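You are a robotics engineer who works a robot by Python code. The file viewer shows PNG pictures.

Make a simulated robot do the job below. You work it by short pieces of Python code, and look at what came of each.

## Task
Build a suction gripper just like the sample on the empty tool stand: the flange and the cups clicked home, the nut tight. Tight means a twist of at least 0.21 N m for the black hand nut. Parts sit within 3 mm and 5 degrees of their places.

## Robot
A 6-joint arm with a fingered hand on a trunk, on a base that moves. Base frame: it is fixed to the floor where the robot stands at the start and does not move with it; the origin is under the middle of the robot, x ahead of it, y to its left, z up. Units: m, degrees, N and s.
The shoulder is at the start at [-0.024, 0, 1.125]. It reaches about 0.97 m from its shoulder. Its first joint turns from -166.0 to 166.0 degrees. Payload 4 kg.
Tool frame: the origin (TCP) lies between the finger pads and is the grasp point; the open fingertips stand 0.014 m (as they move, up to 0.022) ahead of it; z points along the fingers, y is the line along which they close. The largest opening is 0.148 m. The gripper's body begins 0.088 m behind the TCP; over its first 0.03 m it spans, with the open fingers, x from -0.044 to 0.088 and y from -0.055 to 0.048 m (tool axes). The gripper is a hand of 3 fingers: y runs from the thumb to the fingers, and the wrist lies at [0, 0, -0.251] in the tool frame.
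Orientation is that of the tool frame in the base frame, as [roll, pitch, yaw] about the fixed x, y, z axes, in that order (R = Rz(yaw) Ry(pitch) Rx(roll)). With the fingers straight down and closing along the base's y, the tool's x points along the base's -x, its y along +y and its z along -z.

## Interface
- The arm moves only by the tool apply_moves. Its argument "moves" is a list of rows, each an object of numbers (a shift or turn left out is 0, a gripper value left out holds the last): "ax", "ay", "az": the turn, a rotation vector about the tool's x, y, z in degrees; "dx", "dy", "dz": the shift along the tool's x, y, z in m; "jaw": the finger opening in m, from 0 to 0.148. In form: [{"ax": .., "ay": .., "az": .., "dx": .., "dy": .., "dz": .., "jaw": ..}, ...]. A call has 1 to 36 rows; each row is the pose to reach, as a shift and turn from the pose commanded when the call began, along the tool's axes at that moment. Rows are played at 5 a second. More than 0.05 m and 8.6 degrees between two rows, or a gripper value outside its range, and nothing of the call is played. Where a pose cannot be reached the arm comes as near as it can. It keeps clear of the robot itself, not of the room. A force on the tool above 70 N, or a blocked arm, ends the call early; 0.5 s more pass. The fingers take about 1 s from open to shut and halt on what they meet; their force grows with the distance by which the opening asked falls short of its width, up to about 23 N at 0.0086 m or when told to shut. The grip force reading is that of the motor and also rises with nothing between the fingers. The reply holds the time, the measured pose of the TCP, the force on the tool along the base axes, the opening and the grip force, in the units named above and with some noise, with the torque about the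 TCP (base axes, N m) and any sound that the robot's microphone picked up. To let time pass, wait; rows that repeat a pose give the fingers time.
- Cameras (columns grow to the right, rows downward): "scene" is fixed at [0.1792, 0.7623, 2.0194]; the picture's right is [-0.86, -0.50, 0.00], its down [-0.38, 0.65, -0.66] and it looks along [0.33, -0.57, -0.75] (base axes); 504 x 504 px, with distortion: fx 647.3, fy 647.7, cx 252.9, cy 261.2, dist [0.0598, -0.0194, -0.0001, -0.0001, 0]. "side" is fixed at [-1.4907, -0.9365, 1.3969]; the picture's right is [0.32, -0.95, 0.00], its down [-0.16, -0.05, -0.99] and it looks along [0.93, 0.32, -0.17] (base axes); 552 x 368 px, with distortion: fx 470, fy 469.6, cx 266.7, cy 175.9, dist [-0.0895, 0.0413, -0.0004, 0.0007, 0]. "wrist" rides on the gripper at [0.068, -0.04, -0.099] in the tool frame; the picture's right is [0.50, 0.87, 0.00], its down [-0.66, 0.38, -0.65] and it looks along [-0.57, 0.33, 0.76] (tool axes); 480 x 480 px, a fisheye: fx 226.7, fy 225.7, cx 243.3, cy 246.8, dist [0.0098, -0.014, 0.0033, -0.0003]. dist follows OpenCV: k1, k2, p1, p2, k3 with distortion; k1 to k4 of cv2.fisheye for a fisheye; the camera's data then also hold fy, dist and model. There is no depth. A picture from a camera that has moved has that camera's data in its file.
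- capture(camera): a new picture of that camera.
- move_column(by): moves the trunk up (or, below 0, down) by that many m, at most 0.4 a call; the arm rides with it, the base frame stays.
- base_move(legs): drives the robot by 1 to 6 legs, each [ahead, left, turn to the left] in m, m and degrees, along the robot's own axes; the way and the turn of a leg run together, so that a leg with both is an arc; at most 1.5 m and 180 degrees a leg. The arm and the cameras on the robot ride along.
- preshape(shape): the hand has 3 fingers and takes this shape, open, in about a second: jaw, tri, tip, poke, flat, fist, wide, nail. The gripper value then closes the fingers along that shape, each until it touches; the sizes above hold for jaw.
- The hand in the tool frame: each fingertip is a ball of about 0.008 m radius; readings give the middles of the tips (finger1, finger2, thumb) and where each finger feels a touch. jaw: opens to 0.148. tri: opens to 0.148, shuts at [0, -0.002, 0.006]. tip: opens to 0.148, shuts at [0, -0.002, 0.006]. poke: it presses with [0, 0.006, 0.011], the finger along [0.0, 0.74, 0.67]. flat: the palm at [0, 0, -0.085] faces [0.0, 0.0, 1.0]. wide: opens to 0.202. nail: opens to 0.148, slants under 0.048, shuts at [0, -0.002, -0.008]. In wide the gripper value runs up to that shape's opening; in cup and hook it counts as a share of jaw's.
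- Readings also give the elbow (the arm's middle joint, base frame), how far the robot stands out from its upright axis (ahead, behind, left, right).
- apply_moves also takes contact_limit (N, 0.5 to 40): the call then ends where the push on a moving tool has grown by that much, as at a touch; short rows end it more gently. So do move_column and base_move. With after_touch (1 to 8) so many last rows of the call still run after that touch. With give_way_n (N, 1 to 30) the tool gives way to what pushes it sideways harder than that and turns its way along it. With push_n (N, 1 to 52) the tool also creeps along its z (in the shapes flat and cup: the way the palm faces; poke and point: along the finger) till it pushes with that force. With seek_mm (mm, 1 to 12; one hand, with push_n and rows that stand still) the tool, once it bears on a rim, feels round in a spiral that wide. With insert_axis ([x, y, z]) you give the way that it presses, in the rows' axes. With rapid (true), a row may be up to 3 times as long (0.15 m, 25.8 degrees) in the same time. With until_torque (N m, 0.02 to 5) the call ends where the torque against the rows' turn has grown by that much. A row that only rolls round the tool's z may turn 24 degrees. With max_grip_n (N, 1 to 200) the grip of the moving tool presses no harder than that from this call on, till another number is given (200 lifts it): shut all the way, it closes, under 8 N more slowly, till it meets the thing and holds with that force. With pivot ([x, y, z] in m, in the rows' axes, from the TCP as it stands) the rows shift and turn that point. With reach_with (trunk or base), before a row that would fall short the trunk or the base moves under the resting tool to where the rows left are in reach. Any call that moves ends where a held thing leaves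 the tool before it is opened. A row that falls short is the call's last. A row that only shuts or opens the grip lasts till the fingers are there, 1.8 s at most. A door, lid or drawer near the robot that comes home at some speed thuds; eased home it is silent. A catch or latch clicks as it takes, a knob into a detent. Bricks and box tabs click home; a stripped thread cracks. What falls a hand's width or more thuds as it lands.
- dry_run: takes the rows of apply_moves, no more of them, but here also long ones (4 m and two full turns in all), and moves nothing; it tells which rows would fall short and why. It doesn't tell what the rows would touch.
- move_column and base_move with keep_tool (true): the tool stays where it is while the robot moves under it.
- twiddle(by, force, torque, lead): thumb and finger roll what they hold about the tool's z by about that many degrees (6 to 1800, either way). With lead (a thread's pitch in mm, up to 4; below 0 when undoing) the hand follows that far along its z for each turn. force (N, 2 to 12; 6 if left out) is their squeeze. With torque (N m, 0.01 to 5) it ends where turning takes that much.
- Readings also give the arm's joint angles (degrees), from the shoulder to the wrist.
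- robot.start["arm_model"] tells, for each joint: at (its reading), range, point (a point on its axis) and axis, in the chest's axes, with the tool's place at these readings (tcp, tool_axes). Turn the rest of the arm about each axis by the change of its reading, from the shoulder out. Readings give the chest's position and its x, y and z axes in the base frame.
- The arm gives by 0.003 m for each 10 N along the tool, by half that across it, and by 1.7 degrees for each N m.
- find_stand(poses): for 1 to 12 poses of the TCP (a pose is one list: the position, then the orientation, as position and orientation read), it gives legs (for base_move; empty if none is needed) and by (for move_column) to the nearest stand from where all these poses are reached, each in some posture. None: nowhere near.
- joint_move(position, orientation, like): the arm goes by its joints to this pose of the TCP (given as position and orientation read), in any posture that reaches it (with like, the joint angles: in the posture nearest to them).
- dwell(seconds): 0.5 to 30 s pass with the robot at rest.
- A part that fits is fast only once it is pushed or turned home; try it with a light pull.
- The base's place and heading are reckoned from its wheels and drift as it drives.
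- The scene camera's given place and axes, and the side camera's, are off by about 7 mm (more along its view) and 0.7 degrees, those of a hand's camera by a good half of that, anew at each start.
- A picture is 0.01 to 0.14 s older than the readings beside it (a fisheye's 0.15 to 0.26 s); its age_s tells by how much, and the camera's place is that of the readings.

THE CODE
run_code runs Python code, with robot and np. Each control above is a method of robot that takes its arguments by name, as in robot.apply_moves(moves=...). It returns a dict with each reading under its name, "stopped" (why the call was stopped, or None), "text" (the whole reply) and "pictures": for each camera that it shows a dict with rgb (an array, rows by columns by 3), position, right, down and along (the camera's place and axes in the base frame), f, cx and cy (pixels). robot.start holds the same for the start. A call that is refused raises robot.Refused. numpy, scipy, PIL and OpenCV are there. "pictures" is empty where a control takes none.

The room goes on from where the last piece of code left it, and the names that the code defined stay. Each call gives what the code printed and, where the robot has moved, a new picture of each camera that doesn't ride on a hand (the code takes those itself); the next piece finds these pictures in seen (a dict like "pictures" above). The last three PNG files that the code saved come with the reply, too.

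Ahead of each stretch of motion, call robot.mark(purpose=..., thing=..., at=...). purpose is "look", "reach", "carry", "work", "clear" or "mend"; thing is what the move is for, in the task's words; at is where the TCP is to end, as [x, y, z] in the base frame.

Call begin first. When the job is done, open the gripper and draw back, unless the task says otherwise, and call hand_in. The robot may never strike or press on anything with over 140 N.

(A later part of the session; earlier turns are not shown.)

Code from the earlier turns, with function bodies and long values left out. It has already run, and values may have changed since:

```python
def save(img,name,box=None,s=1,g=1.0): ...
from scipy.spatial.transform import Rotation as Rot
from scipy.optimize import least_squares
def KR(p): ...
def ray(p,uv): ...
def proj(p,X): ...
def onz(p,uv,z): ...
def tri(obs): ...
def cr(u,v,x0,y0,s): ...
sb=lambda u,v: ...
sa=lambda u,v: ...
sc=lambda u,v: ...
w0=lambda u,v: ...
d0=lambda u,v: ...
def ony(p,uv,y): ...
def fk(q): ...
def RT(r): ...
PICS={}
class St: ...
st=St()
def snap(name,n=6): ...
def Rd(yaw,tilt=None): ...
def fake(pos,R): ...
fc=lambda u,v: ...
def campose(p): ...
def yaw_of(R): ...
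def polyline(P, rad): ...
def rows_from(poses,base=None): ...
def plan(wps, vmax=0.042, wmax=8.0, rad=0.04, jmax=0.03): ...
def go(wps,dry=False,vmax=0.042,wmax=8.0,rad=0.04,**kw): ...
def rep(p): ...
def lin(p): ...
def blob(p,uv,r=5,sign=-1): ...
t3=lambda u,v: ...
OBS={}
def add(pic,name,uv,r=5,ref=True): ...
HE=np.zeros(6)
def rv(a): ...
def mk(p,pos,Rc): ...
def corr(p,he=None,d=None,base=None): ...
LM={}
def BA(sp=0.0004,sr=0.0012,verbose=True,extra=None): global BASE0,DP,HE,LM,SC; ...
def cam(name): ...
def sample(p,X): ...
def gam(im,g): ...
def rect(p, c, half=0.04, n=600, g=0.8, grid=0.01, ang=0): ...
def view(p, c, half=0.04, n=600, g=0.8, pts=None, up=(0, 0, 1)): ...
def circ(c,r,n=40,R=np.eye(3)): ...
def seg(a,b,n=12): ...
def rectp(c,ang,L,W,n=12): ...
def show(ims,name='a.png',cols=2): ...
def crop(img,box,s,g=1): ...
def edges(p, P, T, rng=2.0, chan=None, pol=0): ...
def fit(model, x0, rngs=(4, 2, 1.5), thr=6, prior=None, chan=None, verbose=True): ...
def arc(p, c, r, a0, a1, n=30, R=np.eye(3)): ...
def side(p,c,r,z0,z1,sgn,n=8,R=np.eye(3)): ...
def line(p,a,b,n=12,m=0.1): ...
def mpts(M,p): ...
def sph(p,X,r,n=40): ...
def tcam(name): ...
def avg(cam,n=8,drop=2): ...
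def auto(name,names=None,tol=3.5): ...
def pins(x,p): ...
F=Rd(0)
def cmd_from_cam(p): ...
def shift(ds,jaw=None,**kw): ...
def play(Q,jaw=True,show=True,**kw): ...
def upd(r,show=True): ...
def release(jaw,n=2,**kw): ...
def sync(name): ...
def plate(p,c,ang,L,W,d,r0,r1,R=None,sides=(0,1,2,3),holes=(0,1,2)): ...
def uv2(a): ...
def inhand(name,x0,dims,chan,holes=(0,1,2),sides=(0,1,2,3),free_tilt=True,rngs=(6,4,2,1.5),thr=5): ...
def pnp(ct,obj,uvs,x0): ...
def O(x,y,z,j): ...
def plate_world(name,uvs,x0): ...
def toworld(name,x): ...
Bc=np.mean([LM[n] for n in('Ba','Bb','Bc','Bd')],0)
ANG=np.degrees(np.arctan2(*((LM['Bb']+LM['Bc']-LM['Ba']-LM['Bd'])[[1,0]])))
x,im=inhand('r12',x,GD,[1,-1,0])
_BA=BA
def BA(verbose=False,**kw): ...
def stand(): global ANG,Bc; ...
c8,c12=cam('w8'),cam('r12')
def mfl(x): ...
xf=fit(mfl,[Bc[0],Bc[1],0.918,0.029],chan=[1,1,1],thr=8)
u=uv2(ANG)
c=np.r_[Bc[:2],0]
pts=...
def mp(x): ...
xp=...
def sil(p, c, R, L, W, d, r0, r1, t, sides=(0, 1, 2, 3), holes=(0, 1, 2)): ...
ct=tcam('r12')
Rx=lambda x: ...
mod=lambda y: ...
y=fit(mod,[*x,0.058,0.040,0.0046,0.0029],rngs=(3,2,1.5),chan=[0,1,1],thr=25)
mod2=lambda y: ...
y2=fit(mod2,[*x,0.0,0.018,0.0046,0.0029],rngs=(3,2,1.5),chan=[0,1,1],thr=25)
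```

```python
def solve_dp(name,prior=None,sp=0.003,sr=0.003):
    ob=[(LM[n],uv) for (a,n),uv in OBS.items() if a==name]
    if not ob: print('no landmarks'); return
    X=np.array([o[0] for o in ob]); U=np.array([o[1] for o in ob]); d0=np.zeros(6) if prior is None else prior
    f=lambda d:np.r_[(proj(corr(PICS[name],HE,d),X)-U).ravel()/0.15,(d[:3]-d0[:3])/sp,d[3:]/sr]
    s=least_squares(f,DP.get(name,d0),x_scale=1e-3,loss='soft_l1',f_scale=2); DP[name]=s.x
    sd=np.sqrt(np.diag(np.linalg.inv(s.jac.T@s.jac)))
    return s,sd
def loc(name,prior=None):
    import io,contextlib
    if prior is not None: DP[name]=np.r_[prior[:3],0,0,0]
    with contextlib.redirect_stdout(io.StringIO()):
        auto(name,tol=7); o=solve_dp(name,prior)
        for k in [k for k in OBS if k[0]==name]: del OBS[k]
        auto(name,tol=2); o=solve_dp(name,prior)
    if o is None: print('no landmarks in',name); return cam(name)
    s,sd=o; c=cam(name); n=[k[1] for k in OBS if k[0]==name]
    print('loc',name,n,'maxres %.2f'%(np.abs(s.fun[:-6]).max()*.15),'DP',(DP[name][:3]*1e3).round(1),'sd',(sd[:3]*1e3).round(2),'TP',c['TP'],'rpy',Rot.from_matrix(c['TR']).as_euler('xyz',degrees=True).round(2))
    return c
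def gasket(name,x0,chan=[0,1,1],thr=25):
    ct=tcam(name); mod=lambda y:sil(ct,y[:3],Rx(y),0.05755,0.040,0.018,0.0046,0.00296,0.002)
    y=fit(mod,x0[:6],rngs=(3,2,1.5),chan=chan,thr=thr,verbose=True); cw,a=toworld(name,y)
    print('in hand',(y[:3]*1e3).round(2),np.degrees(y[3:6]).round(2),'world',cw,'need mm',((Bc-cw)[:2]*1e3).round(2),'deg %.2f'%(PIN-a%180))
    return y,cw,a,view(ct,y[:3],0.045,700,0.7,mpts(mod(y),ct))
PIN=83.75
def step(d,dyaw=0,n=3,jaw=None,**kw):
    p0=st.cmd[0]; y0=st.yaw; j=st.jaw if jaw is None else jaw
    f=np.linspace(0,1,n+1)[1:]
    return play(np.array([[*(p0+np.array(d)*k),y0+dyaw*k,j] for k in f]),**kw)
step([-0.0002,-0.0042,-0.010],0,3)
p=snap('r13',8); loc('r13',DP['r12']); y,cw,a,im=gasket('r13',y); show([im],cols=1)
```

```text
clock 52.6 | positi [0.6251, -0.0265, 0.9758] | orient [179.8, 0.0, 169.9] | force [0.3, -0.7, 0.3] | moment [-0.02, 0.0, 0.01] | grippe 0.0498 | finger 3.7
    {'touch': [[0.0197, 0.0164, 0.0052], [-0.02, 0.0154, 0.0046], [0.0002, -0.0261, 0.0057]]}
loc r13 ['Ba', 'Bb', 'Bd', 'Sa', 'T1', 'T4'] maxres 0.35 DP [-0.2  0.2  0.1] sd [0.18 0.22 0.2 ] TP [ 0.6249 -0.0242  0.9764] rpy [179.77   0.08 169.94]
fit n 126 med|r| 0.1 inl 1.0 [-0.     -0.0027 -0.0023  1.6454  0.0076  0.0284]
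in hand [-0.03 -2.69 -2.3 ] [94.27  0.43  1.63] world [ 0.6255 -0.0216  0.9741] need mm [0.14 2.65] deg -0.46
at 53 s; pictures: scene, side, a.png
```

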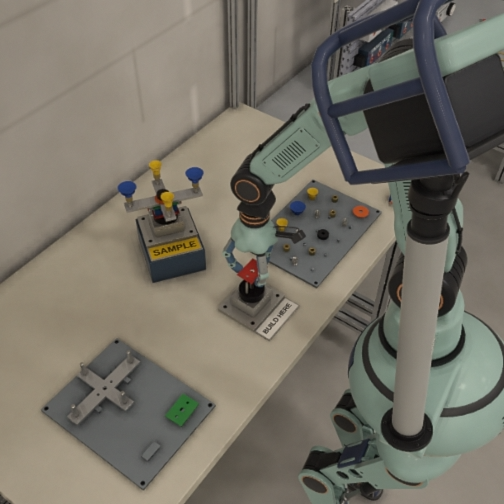

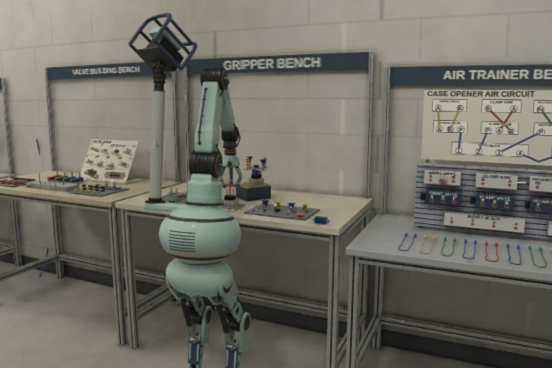

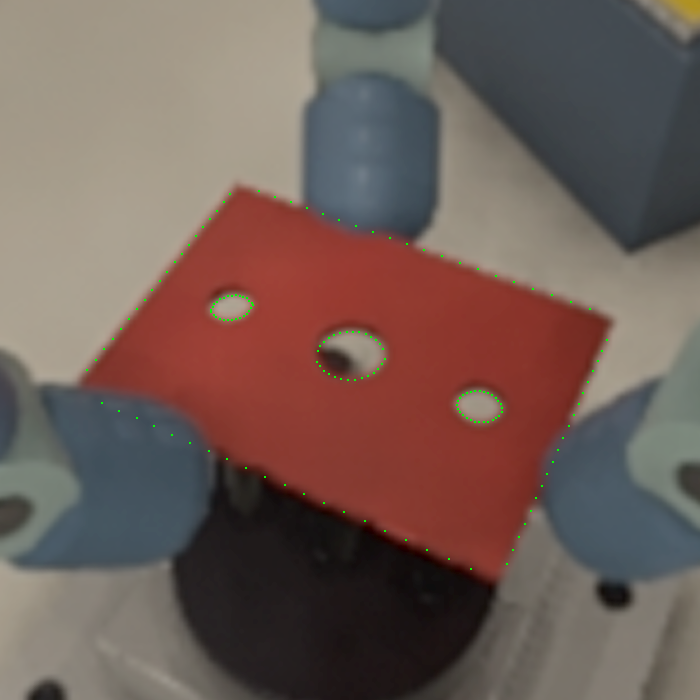

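```python
def step(d,dyaw=0,n=2,jaw=None,settle=2,**kw):
    p0=st.cmd[0]; y0=st.yaw; j=st.jaw if jaw is None else jaw
    f=np.r_[np.linspace(0,1,n+1)[1:],np.ones(settle)]
    return play(np.array([[*(p0+np.array(d)*k),y0+dyaw*k,j] for k in f]),**kw)
def plan(wps,vmax=0.042,wmax=8.0,rad=0.04,jmax=0.03,settle=1):
    p0,R0=st.cmd
    P=[np.r_[p0,st.yaw,st.jaw]]+[np.r_[w[0],w[1],w[2]] for w in wps]
    L=polyline(P,rad); d=np.diff(L,axis=0)
    cost=np.maximum.reduce([np.linalg.norm(d[:,:3],axis=1)/vmax,np.abs(d[:,3])/wmax,np.abs(d[:,4])/jmax])
    s=np.r_[0,np.cumsum(cost+1e-9)]; T=s[-1]
    if T>=1.3: w=np.r_[0.5,np.ones(int(np.ceil(T-1.3))),0.58,0.22]
    else: w=np.array([0.4,0.42,0.18])
    if settle: w=np.r_[w,0.02*w.max()] ; w=np.r_[w,np.zeros(settle-1)]
    t=np.cumsum(w)/w.sum()*T
    return np.array([np.interp(t,s,L[:,k]) for k in range(5)]).T
def go(wps,dry=False,vmax=0.042,wmax=8.0,rad=0.04,settle=1,**kw):
    Q=plan(wps,vmax,wmax,rad,settle=settle)
    if dry:
        print(len(Q),robot.dry_run(moves=rows_from([(q[:3],Rd(q[3]),q[4]) for q in Q]))['text']); return
    return play(Q,**kw)
step([0.0001,0.0029,0.0005],-0.3,1)
p=snap('r14',8); rep(p); loc('r14'); y,cw,a,im=gasket('r14',y); show([im],cols=1)
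```

```text
clock 53.3 | positi [0.6246, -0.0213, 0.9781] | orient [180.0, 0.0, 169.9] | force [-0.2, -0.5, 0.6] | moment [0.01, 0.01, 0.01] | grippe 0.0498 | finger 4.0
    {'mean force': [-0.1, 0.08, 0.12], 'touch': [[0.0212, 0.0157, 0.0052], [-0.0198, 0.0152, 0.005], [-0.0002, -0.0262, 0.0042]]}
cam-TCP [ 0.6237 -0.0216  0.977 ] [179.86  -0.09 170.05]  read-cam mm [0.9 0.3 1.1]  cmd-cam mm [1.4 0.  1.5] q [-6.5, 3.6, 0.0, 132.8, -1.2, 36.0, -72.8]
loc r14 ['Ba', 'Bb', 'Bd', 'Sa', 'T1', 'T4'] maxres 0.43 DP [ 0.6 -0.2 -0.3] sd [0.18 0.22 0.21] TP [ 0.6243 -0.0218  0.9767] rpy [179.81   0.1  169.98]
fit n 127 med|r| 0.1 inl 0.98 [-0.0002 -0.0028 -0.0025  1.642   0.0039  0.0344]
in hand [-0.19 -2.78 -2.47] [94.08  0.23  1.97] world [ 0.625  -0.0191  0.9742] need mm [0.61 0.15] deg -0.31
at 53 s; pictures: scene, side, a.png
```

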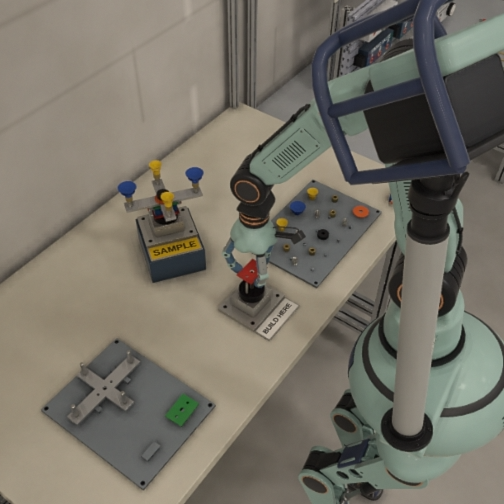

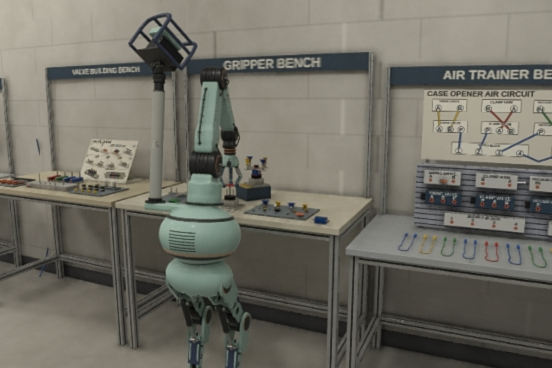

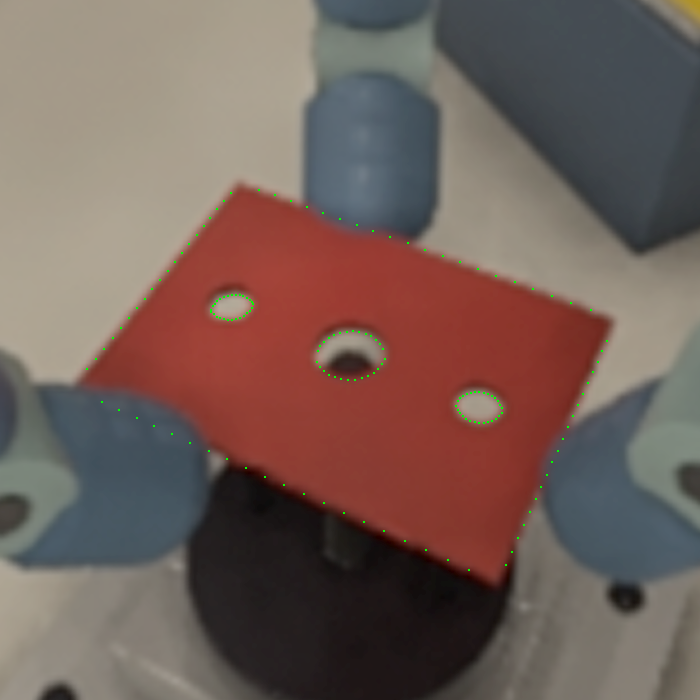

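```python
p0=st.cmd[0]+[0.0005,0.0001,0]; yw=st.yaw-0.3
robot.mark(purpose='carry',thing='red gasket',at=[p0[0],p0[1],0.933])
zs=[0.977,0.975,0.973,0.970,0.966,0.962,0.959,0.957,0.955,0.952,0.948,0.943,0.939,0.936,0.934,0.9335]
r=play(np.array([[p0[0],p0[1],z,yw,st.jaw] for z in zs]),contact_limit=2.5); print(r['fingertips'])
p=snap('r15',8); rep(p); loc('r15'); y,cw,a,im=gasket('r15',y); show([im],cols=1)
```

```text
clock 56.3 | positi [0.6255, -0.0234, 0.9464] | orient [180.0, 0.1, 169.4] | force [0.0, 0.5, -0.3] | moment [0.0, 0.04, -0.02] | grippe 0.0462 | finger 0.0
   STOP: stopped in row 13: the held thing left the tool; the commanded pose is now the measured one
   (commanded pose taken from the reading)
[[0.0262, 0.0152, 0.0055], [-0.0256, 0.0154, 0.0063], [-0.0006, -0.0313, 0.006]]
cam-TCP [ 0.6242 -0.0213  0.9462] [179.85   0.07 169.5 ]  read-cam mm [ 1.3 -2.1  0.2]  cmd-cam mm [ 1.3 -2.1  0.2] q [-6.4, 7.9, 0.0, 134.1, -1.4, 30.4, -72.1]
loc r15 ['Ba', 'Bb'] maxres 0.01 DP [ 0.7 -0.1 -0. ] sd [0.25 0.25 0.35] TP [ 0.6249 -0.0214  0.9462] rpy [179.84   0.08 169.48]
fit n 34 med|r| 0.13 inl 0.85 [ 0.0024 -0.0023  0.0051  1.6279  0.1982 -0.1562]
in hand [ 2.42 -2.28  5.09] [93.27 11.35 -8.95] world [ 0.6229 -0.0187  0.9512] need mm [ 2.66 -0.16] deg 1.00
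at 56 s; pictures: scene, side, a.png
```

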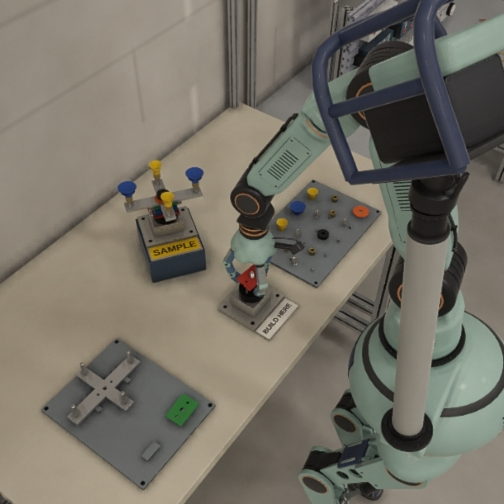

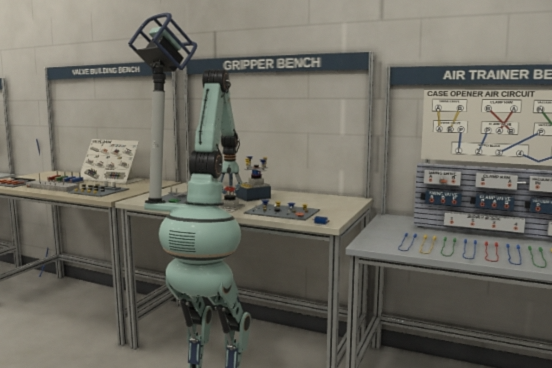

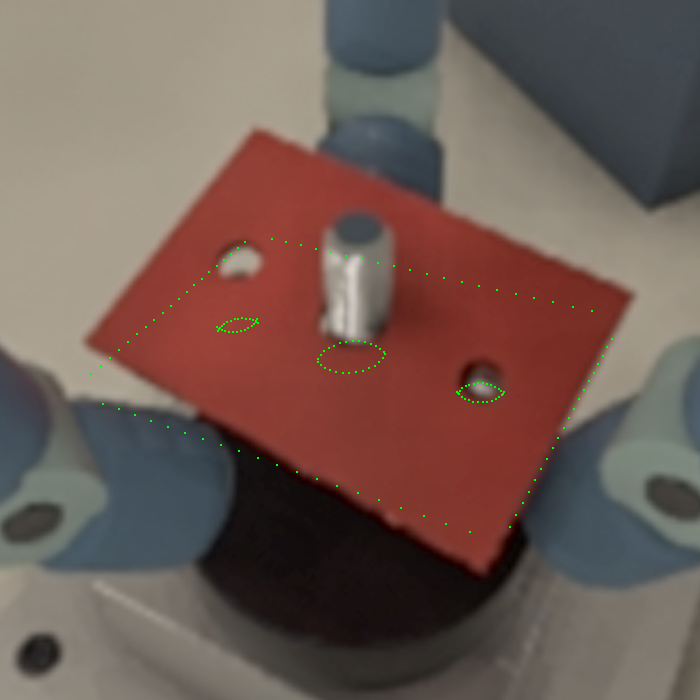

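```python
ct=tcam('r15'); view(ct,y[:3],0.045,700)
cs=[view.back(*uv) for uv in ((240,259),(482,380),(256,128),(634,295),(487,573),(85,341))]
ob=np.array([[-.018,0,0],[.018,0,0],[-.02878,.02,0],[.02878,.02,0],[.02878,-.02,0],[-.02878,-.02,0]])
y1=pnp(ct,ob,cs,[0,-0.0028,0.009,np.pi/2,0,0])
y,cw,a,im=gasket('r15',y1,thr=15)
c=cam('r15'); Rw=c['TR']@F@Rx(y); print('normal',Rw[:,2],'long',Rw[:,0])
for k in (1,-1): print('hole',cw+Rw[:,0]*0.018*k,'pin',Bc-k*0.018*uv2(PIN))
print([c['TP']+c['TR']@t for t in PICS['r15']['tips']])
show([view(c,cw,0.035,1000,0.6,pts=np.vstack([circ(np.r_[(Bc+k*0.018*uv2(PIN))[:2],0.9515],0.0025,16) for k in (1,-1)]))],cols=1)
```

```text
pnp [ 0.4695 -2.4834  9.092 ] [90.263  -2.946  12.0231] 0.7913471362871007
fit n 107 med|r| 0.13 inl 0.88 [ 0.0004 -0.0026  0.0092  1.5742 -0.0496  0.2146]
in hand [ 0.43 -2.63  9.23] [90.2  -2.84 12.29] world [ 0.625  -0.0188  0.9554] need mm [ 0.63 -0.14] deg 4.07
normal [-0.22   -0.0119  0.9754] long [-0.1738 -0.9835 -0.0512]
hole [ 0.6218 -0.0365  0.9545] pin [ 0.6236 -0.0368  0.871 ]
hole [ 0.6281 -0.0011  0.9563] pin [ 0.6276 -0.001   0.871 ]
[array([ 0.6019, -0.0017,  0.9407]), array([ 0.6529, -0.0109,  0.9399]), array([ 0.6198, -0.0523,  0.9401])]
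at 56 s; pictures: a.png
```

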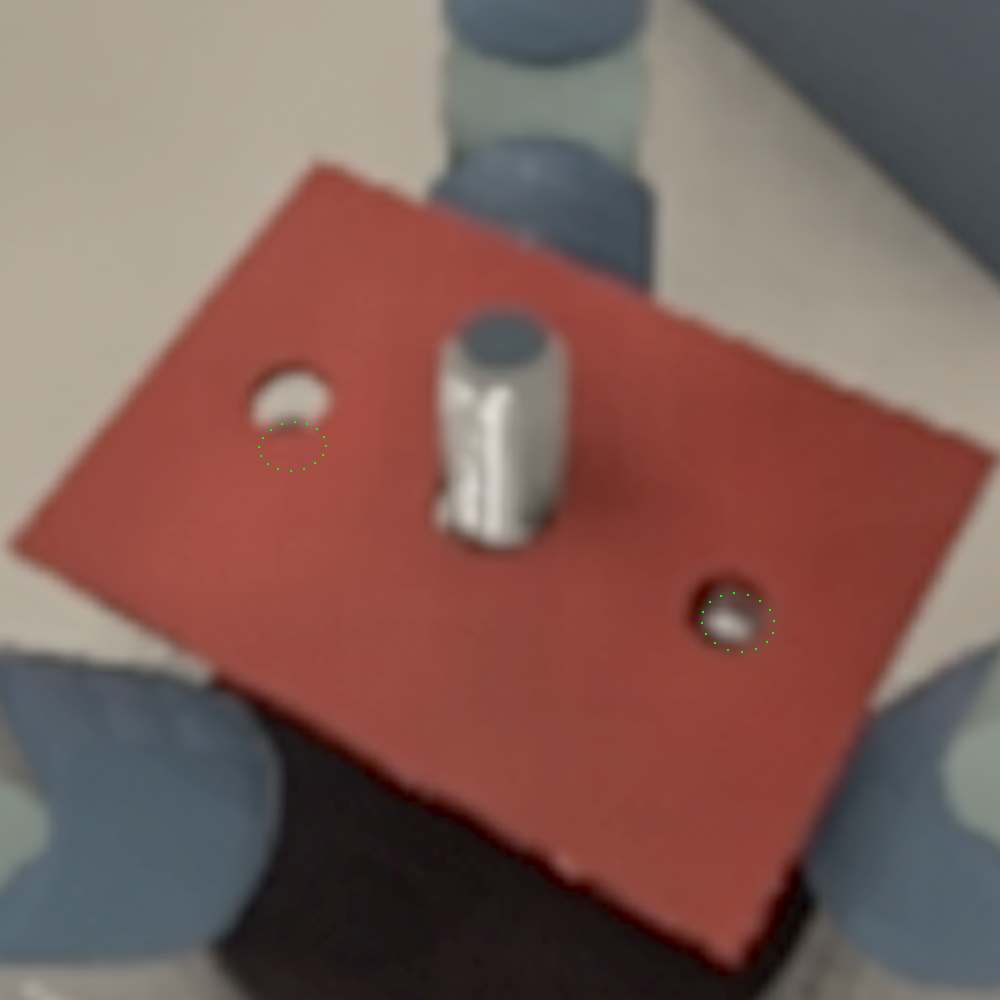

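```python
robot.mark(purpose='mend',thing='red gasket',at=[0.625,-0.0215,0.946])
c=cam('r15'); st.cmd=(c['TP']+[0.0007,0,0.001],Rd(169.45)); st.yaw=169.45
r=robot.apply_moves(moves=[dict(jaw=j) for j in (0.050,0.054,0.058,0.062,0.062,0.062)]); upd(r); st.jaw=0.062
p=snap('r16',8); c=loc('r16'); show([view(c,Bc+[0,0,0.07],0.05,1000,0.6)],cols=1)
```

```text
clock 58.0 | positi [0.6256, -0.0234, 0.9463] | orient [180.0, 0.0, 169.4] | force [0.1, 0.1, -0.6] | moment [0.0, -0.03, 0.01] | grippe 0.0622 | finger 0.1
    {'mean force': [-0.16, 0.09, -0.11]}
loc r16 ['Ba', 'Bb'] maxres 0.00 DP [ 0.5 -0.1 -0. ] sd [0.25 0.25 0.35] TP [ 0.6248 -0.0214  0.9462] rpy [179.85   0.06 169.49]
at 58 s; pictures: scene, side, a.png
```

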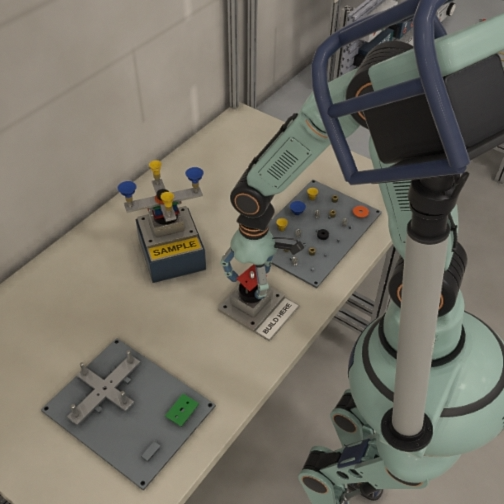

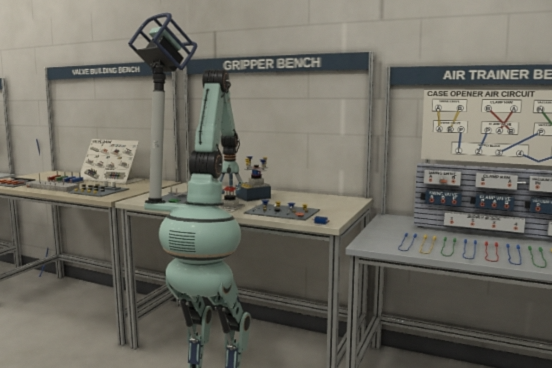

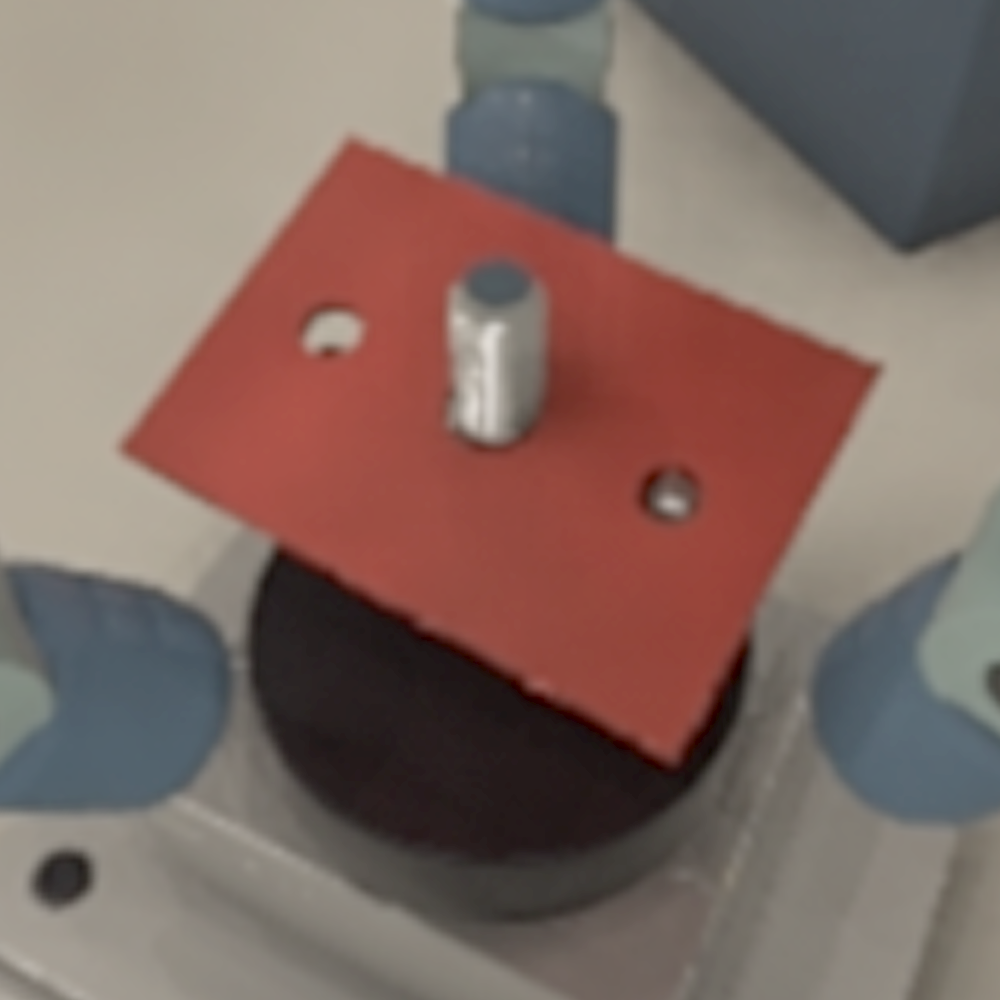

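```python
y,cw,a,im=gasket('r16',y,thr=15)
o=st.cmd[0]-c['TP']; print('cmd-true',o)
def over(yaw,z,j,dy=-0.005):
    t=Bc+dy*uv2(yaw-90)+o; return [t[0],t[1],z+o[2],yaw,j]
robot.mark(purpose='mend',thing='red gasket',at=over(174,0.9665,0)[:3])
p0=st.cmd[0]
Q=np.array([[p0[0],p0[1],0.953,169.5,0.062],[p0[0],p0[1],0.966,169.7,0.062],over(170,0.977,0.058),over(170,0.979,0.044),over(170,0.978,0.036),over(170,0.974,0.036),over(170,0.9715,0.036),over(170,0.9695,0.036),over(170,0.968,0.036),over(170,0.9675,0.036),over(170,0.9675,0.036)])
r=play(Q); print(r['fingertips'])
p=snap('r17',8); c=loc('r17'); show([view(c,Bc+[0,0,0.08],0.045,1000,0.6)],cols=1)
```

```text
fit n 110 med|r| 0.12 inl 0.89 [ 0.0005 -0.0027  0.0093  1.5749 -0.0552  0.2562]
in hand [ 0.5  -2.7   9.34] [90.23 -3.16 14.68] world [ 0.6247 -0.0187  0.9555] need mm [ 0.85 -0.2 ] deg 4.02
cmd-true [0.0009 0.     0.001 ]
clock 61.0 | positi [0.6248, -0.0245, 0.9696] | orient [179.8, 0.1, 169.8] | force [-0.1, 0.5, 2.5] | moment [0.03, 0.02, 0.02] | grippe 0.0359 | finger 0.1
    {'touch': [[0.0199, 0.0157, 0.0152], [-0.0184, 0.0155, 0.015], None]}
[[0.0222, 0.0132, 0.0055], [-0.0221, 0.0129, 0.006], [0.0001, -0.0262, 0.0058]]
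PICTURE CHANGED during capture 27.40740740740742
loc r17 ['Ba', 'Bb', 'Bd', 'Sa', 'T1'] maxres 0.05 DP [1.1 0.1 0.7] sd [0.17 0.21 0.25] TP [ 0.6251 -0.0242  0.9686] rpy [179.71   0.15 169.98]
at 61 s; pictures: scene, side, a.png
```

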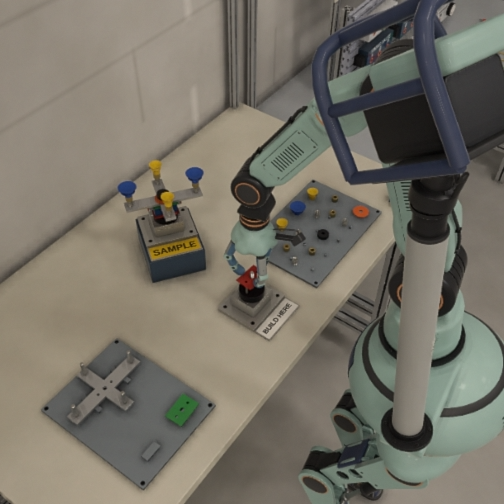

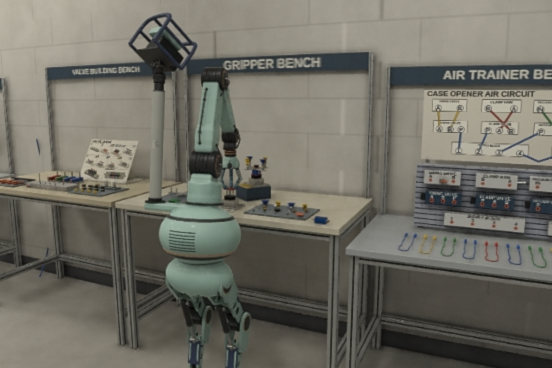

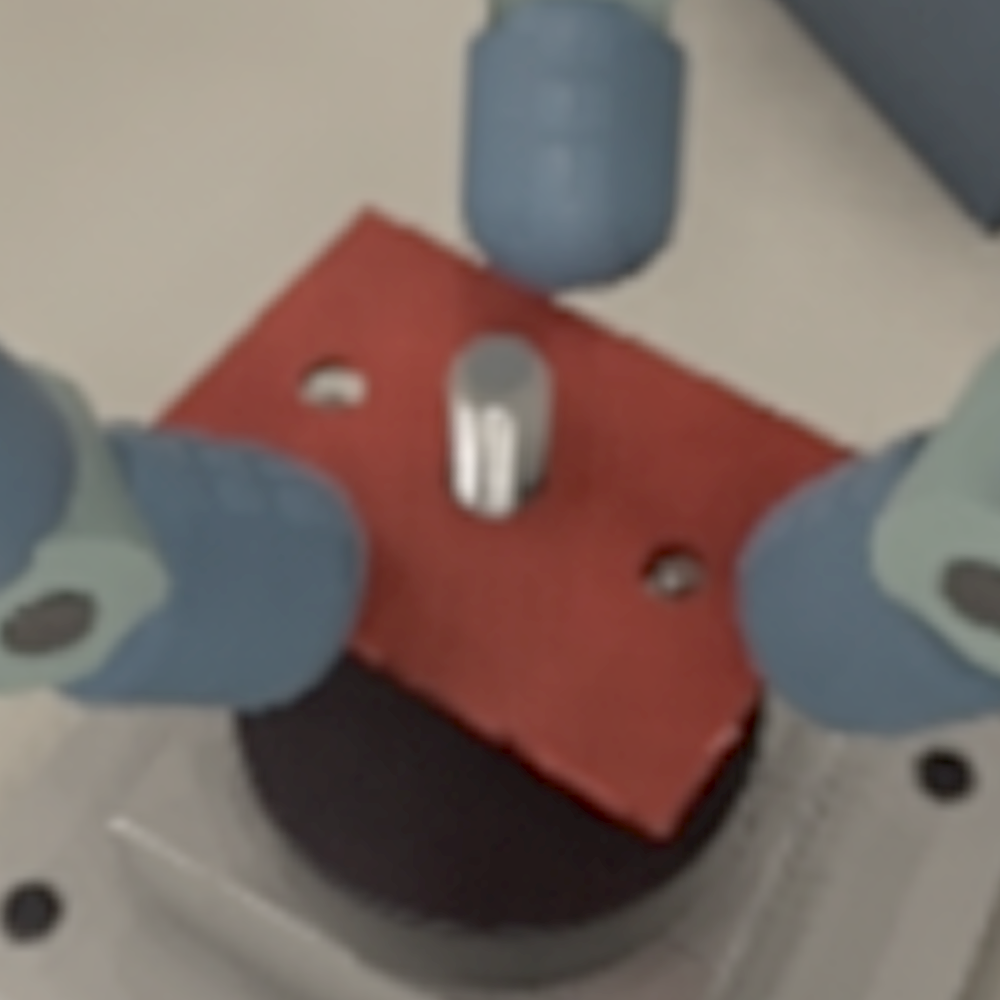

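```python
p=snap('r17',8); c=loc('r17'); ct=tcam('r17')
view(c,Bc+[0,0,0.08],0.045,1000)
cs=[view.back(*uv) for uv in ((333,383),(674,568),(368,206),(664,838))]
y1=pnp(ct,ob[[0,1,2,4]],cs,[0,-0.005,-0.014,np.pi/2,0,0])
y,cw,a,im=gasket('r17',y1,thr=15)
Rw=c['TR']@F@Rx(y); print('normal',Rw[:,2],'long',Rw[:,0])
for k in (1,-1): print('hole',cw+Rw[:,0]*0.018*k,'pin',Bc-k*0.018*uv2(PIN))
# pin tips in the earlier pictures of the flange
ims=[im]
c8=cam('w8')
ims.append(view(c8,np.r_[Bc[:2],0.95],0.022,700,0.6,pts=np.vstack([circ(np.r_[(Bc+k*0.018*uv2(PIN))[:2],z],0.0025,16) for k in (1,-1) for z in (0.951,)])))
show(ims)
```

```text
loc r17 ['Ba', 'Bb', 'Bd', 'Sa', 'T1'] maxres 0.05 DP [1.1 0.1 0.6] sd [0.17 0.21 0.25] TP [ 0.6251 -0.0242  0.9686] rpy [179.71   0.16 169.98]
pnp [  2.6699  -4.2778 -10.2444] [88.7409  2.9403  1.6635] 0.4481690691512199
fit n 98 med|r| 0.18 inl 0.79 [ 0.0017 -0.0047 -0.0119  1.5558  0.0048 -0.0152]
in hand [  1.65  -4.69 -11.86] [89.14  0.27 -0.87] world [ 0.6243 -0.0193  0.9567] need mm [1.26 0.35] deg 4.63
normal [ 0.0122 -0.0024  0.9999] long [-0.1887 -0.982  -0.0001]
hole [ 0.6209 -0.0369  0.9567] pin [ 0.6236 -0.0368  0.871 ]
hole [ 0.6277 -0.0016  0.9567] pin [ 0.6276 -0.001   0.871 ]
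at 61 s; pictures: a.png
```

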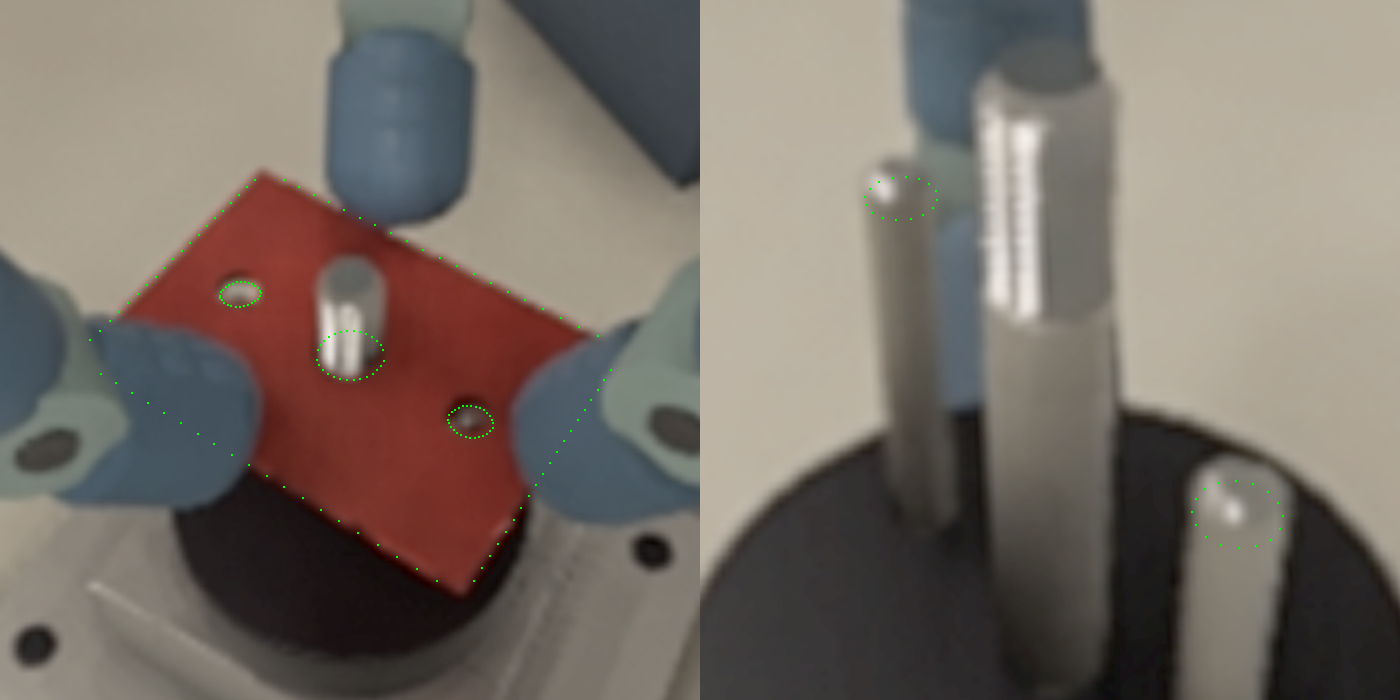

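```python
Q=np.array([over(170+d,z,0.036) for d,z in ((1,0.9675),(2,0.9674),(3,0.9673),(3.8,0.9672),(4.4,0.967),(4.9,0.9667),(5.0,0.9664),(5.0,0.9664))])
r=play(Q); print(r['fingertips'])
p=snap('r18',8); c=loc('r18'); show([view(c,Bc+[0,0,0.07],0.05,1000,0.6)],cols=1)
```

```text
clock 62.7 | positi [0.6248, -0.024, 0.9669] | orient [179.7, -0.1, 174.6] | force [-0.3, 1.4, 0.5] | moment [0.01, -0.01, -0.01] | grippe 0.0361 | finger 0.1
[[0.0229, 0.0134, 0.006], [-0.0221, 0.0129, 0.006], [0.0001, -0.0262, 0.0058]]
loc r18 ['Ba', 'Bb', 'Bd', 'T1'] maxres 0.05 DP [ 0.6 -0.2  0.3] sd [0.26 0.24 0.25] TP [ 0.625  -0.0235  0.9663] rpy [179.71  -0.21 174.74]
at 63 s; pictures: scene, side, a.png
```

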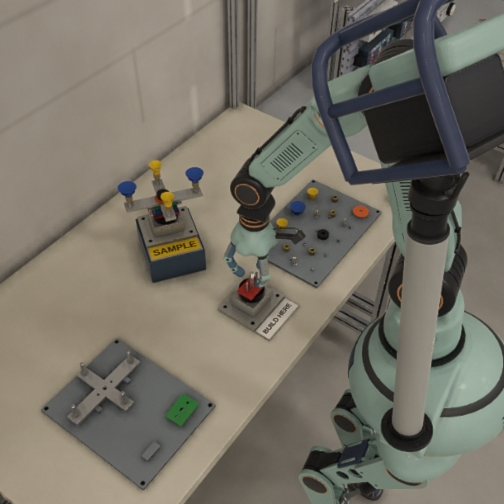

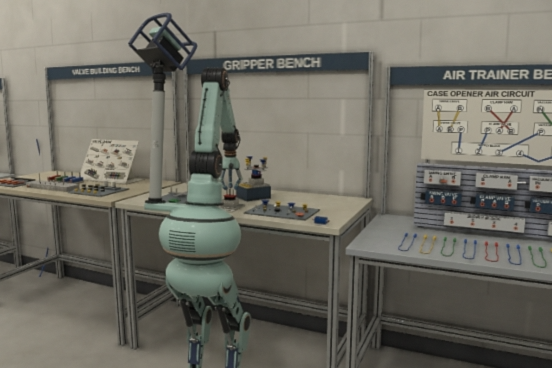

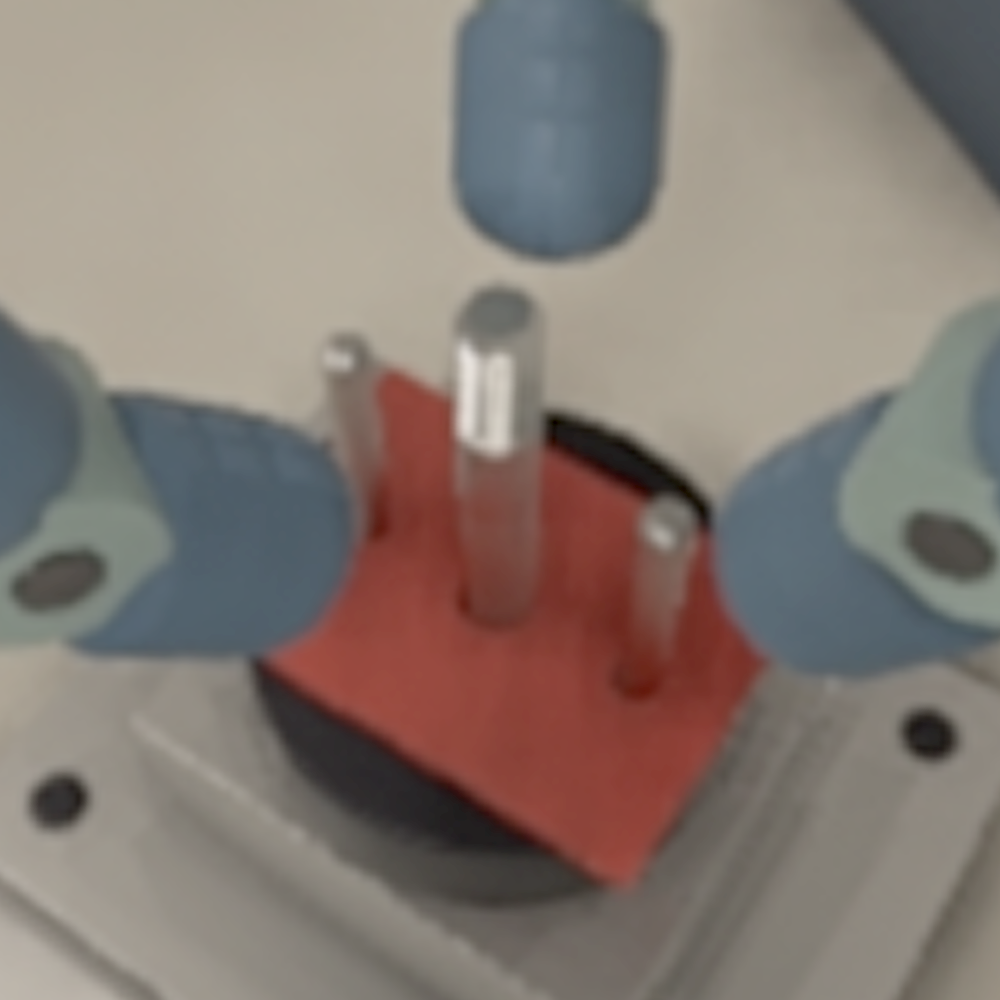

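```python
c18=cam('r18'); view(c18,Bc+[0,0,0.07],0.05,1000); a18=[view.back(*uv) for uv in ((498,314),(345,358),(668,521))]; cor=[view.back(*uv) for uv in ((388,366),(626,892))]
view(c8,np.r_[Bc[:2],0.95],0.022,700); a8=[view.back(u-700,v) for u,v in ((1051,66),(898,190),(1242,503))]
u=uv2(ANG); v=uv2(ANG-90)
for n,a,b in zip(('stud','pin+','pin-'),a18,a8):
    X,e=tri([(c18,a),(c8,b)]); print(n,X,e,'long %.2f across %.2f'%((X-Bc)@u*1e3,(X-Bc)@v*1e3))
def mp(x):
    M=[]
    for c,r,z0,z1 in ((x[0:2],x[6],0.930,0.950),(x[2:4],x[7],0.935,0.949),(x[4:6],x[7],0.930,0.949)):
        M+=[side(p,c,r,z0,z1,s,12) for s in (1,-1) for p in (c8,c18)]
    return M
xp=fit(mp,[*Bc[:2],*(Bc+.018*u)[:2],*(Bc-.018*u)[:2],0.004,0.0025],rngs=(2,1.5),thr=8)
for k in range(3): d=np.r_[xp[2*k:2*k+2]-Bc[:2],0]; print('long %.2f across %.2f'%(d@u*1e3,d@v*1e3))
A,B=[onz(c18,q,0.9204) for q in cor]; print(A,B,np.linalg.norm(A-B),np.hypot(.05755,.04),(A+B)/2-Bc)
show([view(c,np.r_[Bc[:2],0.945],0.03,700,0.6,mpts(mp(xp),c)) for c in (c8,c18)])
```

```text
stud [ 0.6251 -0.0192  0.9708] [[-0.3, 0.4], [0.6, -0.4]] long -0.38 across -0.45
pin+ [ 0.6271 -0.0012  0.9518] [[-0.1, 0.2], [0.3, -0.2]] long 17.74 across -0.35
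pin- [ 0.6247 -0.0365  0.9511] [[0.2, -0.3], [-0.5, 0.4]] long -17.61 across 0.95
fit n 132 med|r| 0.18 inl 0.85 [ 0.6258 -0.0187  0.6275 -0.0011  0.6234 -0.0373  0.0041  0.0025]
long 0.23 across 0.18
long 17.92 across -0.03
long -18.51 across -0.25
[0.6482 0.0085 0.9204] [ 0.6019 -0.0455  0.9204] 0.07112718171692811 0.0700856797070557 [-0.0005  0.0004  0.0494]
at 63 s; pictures: a.png
```

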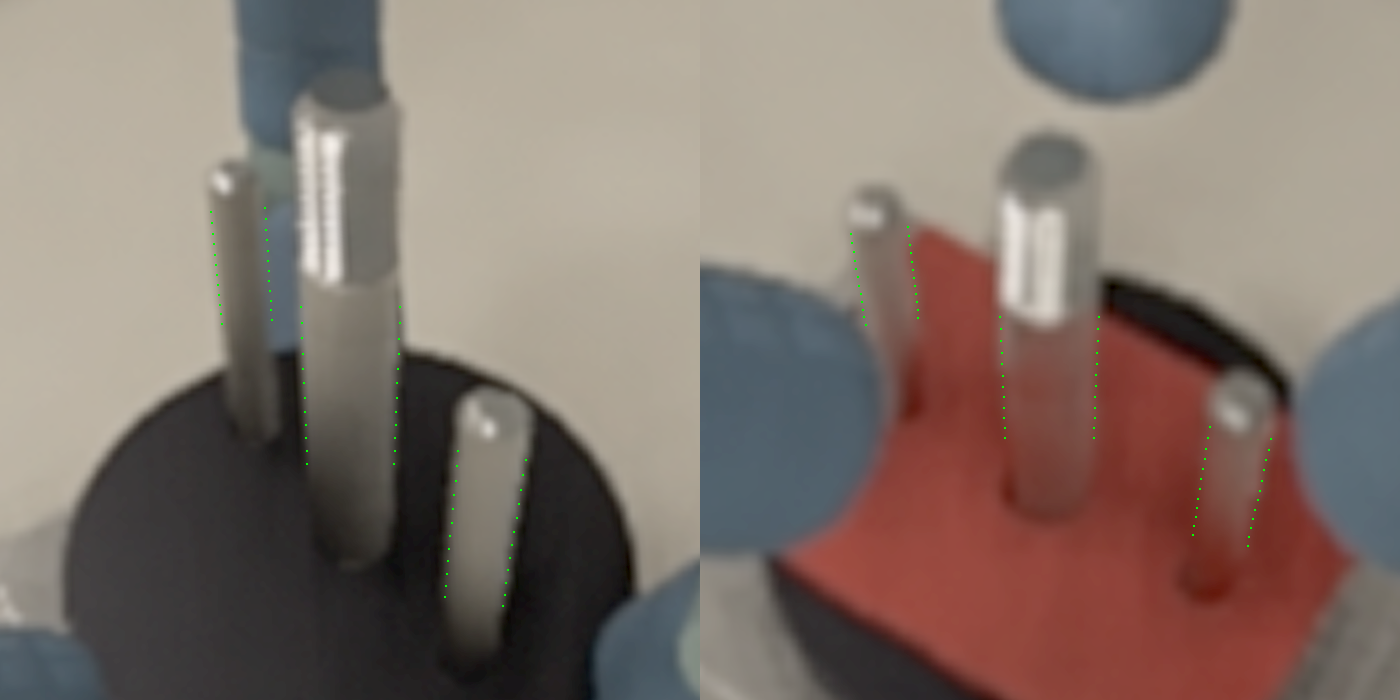

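```python
c3=cam('w3'); cS=cam('S0')
E0,e=tri([(cS,fc(668,613)),(c3,t3(498,207)),(cam('w0'),t3(113,525))]); print(E0,e)
hs=[onz(c3,t3(*q),E0[2]) for q in ((546,157),(454,258))]; print(hs,np.linalg.norm(hs[0]-hs[1])/2,np.degrees(np.arctan2(*(hs[0]-hs[1])[[1,0]])))
cs=[onz(c3,t3(*q),E0[2]) for q in ((531,106),(615,171),(474,311),(401,252))]; print([np.linalg.norm(cs[i]-cs[(i+1)%4]) for i in range(4)])
Sc0=np.mean([LM[n] for n in('Sa','Sb','Sc','Sd')],0); SANG=np.degrees(np.arctan2(*((LM['Sb']+LM['Sc']-LM['Sa']-LM['Sd'])[[1,0]]))); print(Sc0,SANG)
pts=np.vstack([seg(Sc0+[0,0,0.03],Sc0+[0,0,0.14],23)]+[rectp(Sc0+[0,0,z],SANG,0.05,0.03) for z in (0.0494,0.0734)])
show([rect(c3,E0,0.045,700,ang=0),view(cam('w6'),Sc0+[0,0,0.075],0.065,700,0.7,pts)])
```

```text
[ 0.4675 -0.5163  0.8861] [[0.1, 0.0], [-0.4, 0.3], [0.2, 0.2]]
[array([ 0.4706, -0.4981,  0.8861]), array([ 0.4649, -0.5339,  0.8861])] 0.018114872595375402 80.91807236908517
[np.float64(0.030185203292702103), np.float64(0.05267615427436947), np.float64(0.0287529139358878), np.float64(0.05222420494845492)]
[ 0.8823 -0.0668  0.9414] 48.9190921690779
at 63 s; pictures: a.png
```

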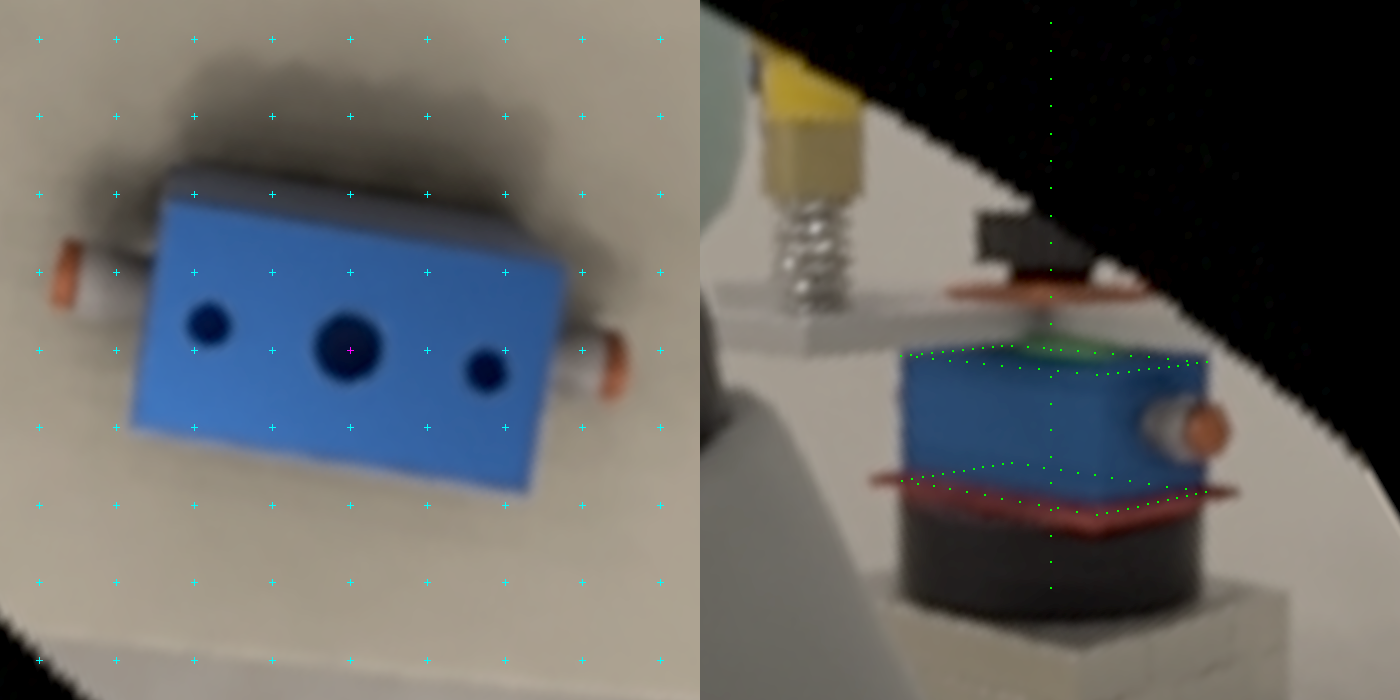

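```python
def level():
    # keep the commanded position, take the commanded orientation as level
    st.cmd=(st.cmd[0],Rd(st.yaw))
print(st.cmd[0],st.yaw,Rot.from_matrix(st.cmd[1]).as_euler('xyz',degrees=True))
a=80.9; yw=a+60; g=E0-0.0078*uv2(a-90)
robot.mark(purpose='reach',thing='ejector',at=[g[0],g[1],0.8835])
p0=st.cmd[0]
wp=[([p0[0],p0[1],1.015],st.yaw,0.046),([g[0]+0.02,g[1]+0.06,0.99],yw+2,0.064),([g[0],g[1],0.93],yw,0.064)]
go(wp,dry=True,rad=0.05); go(wp,rad=0.05)
p=snap('e1',8); rep(p); c=loc('e1'); save(p['rgb'],'a.png',s=3,g=0.8)
```

```text
[ 0.626  -0.0239  0.9674] 175.0 [180.   0. 175.]
17 every row is in reach
fingertips at the last pose, as now bent (base frame): [[0.449, -0.491, 0.922], [0.484, -0.52, 0.922], [0.443, -0.536, 0.922]]
clock 66.4 | positi [0.4574, -0.5146, 0.9278] | orient [-180.0, 0.0, 141.1] | force [0.4, 0.1, 0.3] | moment [0.0, -0.02, 0.01] | grippe 0.0627 | finger 0.0
cam-TCP [ 0.458  -0.5151  0.9279] [179.91   0.   141.04]  read-cam mm [-0.6  0.5 -0.1]  cmd-cam mm [1.8 0.  2.1] q [69.6, 30.5, 0.0, 106.4, 10.9, 41.0, -129.0]
loc e1 ['T2'] maxres 0.01 DP [0.2 1.3 0.7] sd [2.67 0.84 1.52] TP [ 0.4582 -0.5138  0.9286] rpy [179.9    0.   141.06]
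at 66 s; pictures: scene, side, a.png
```

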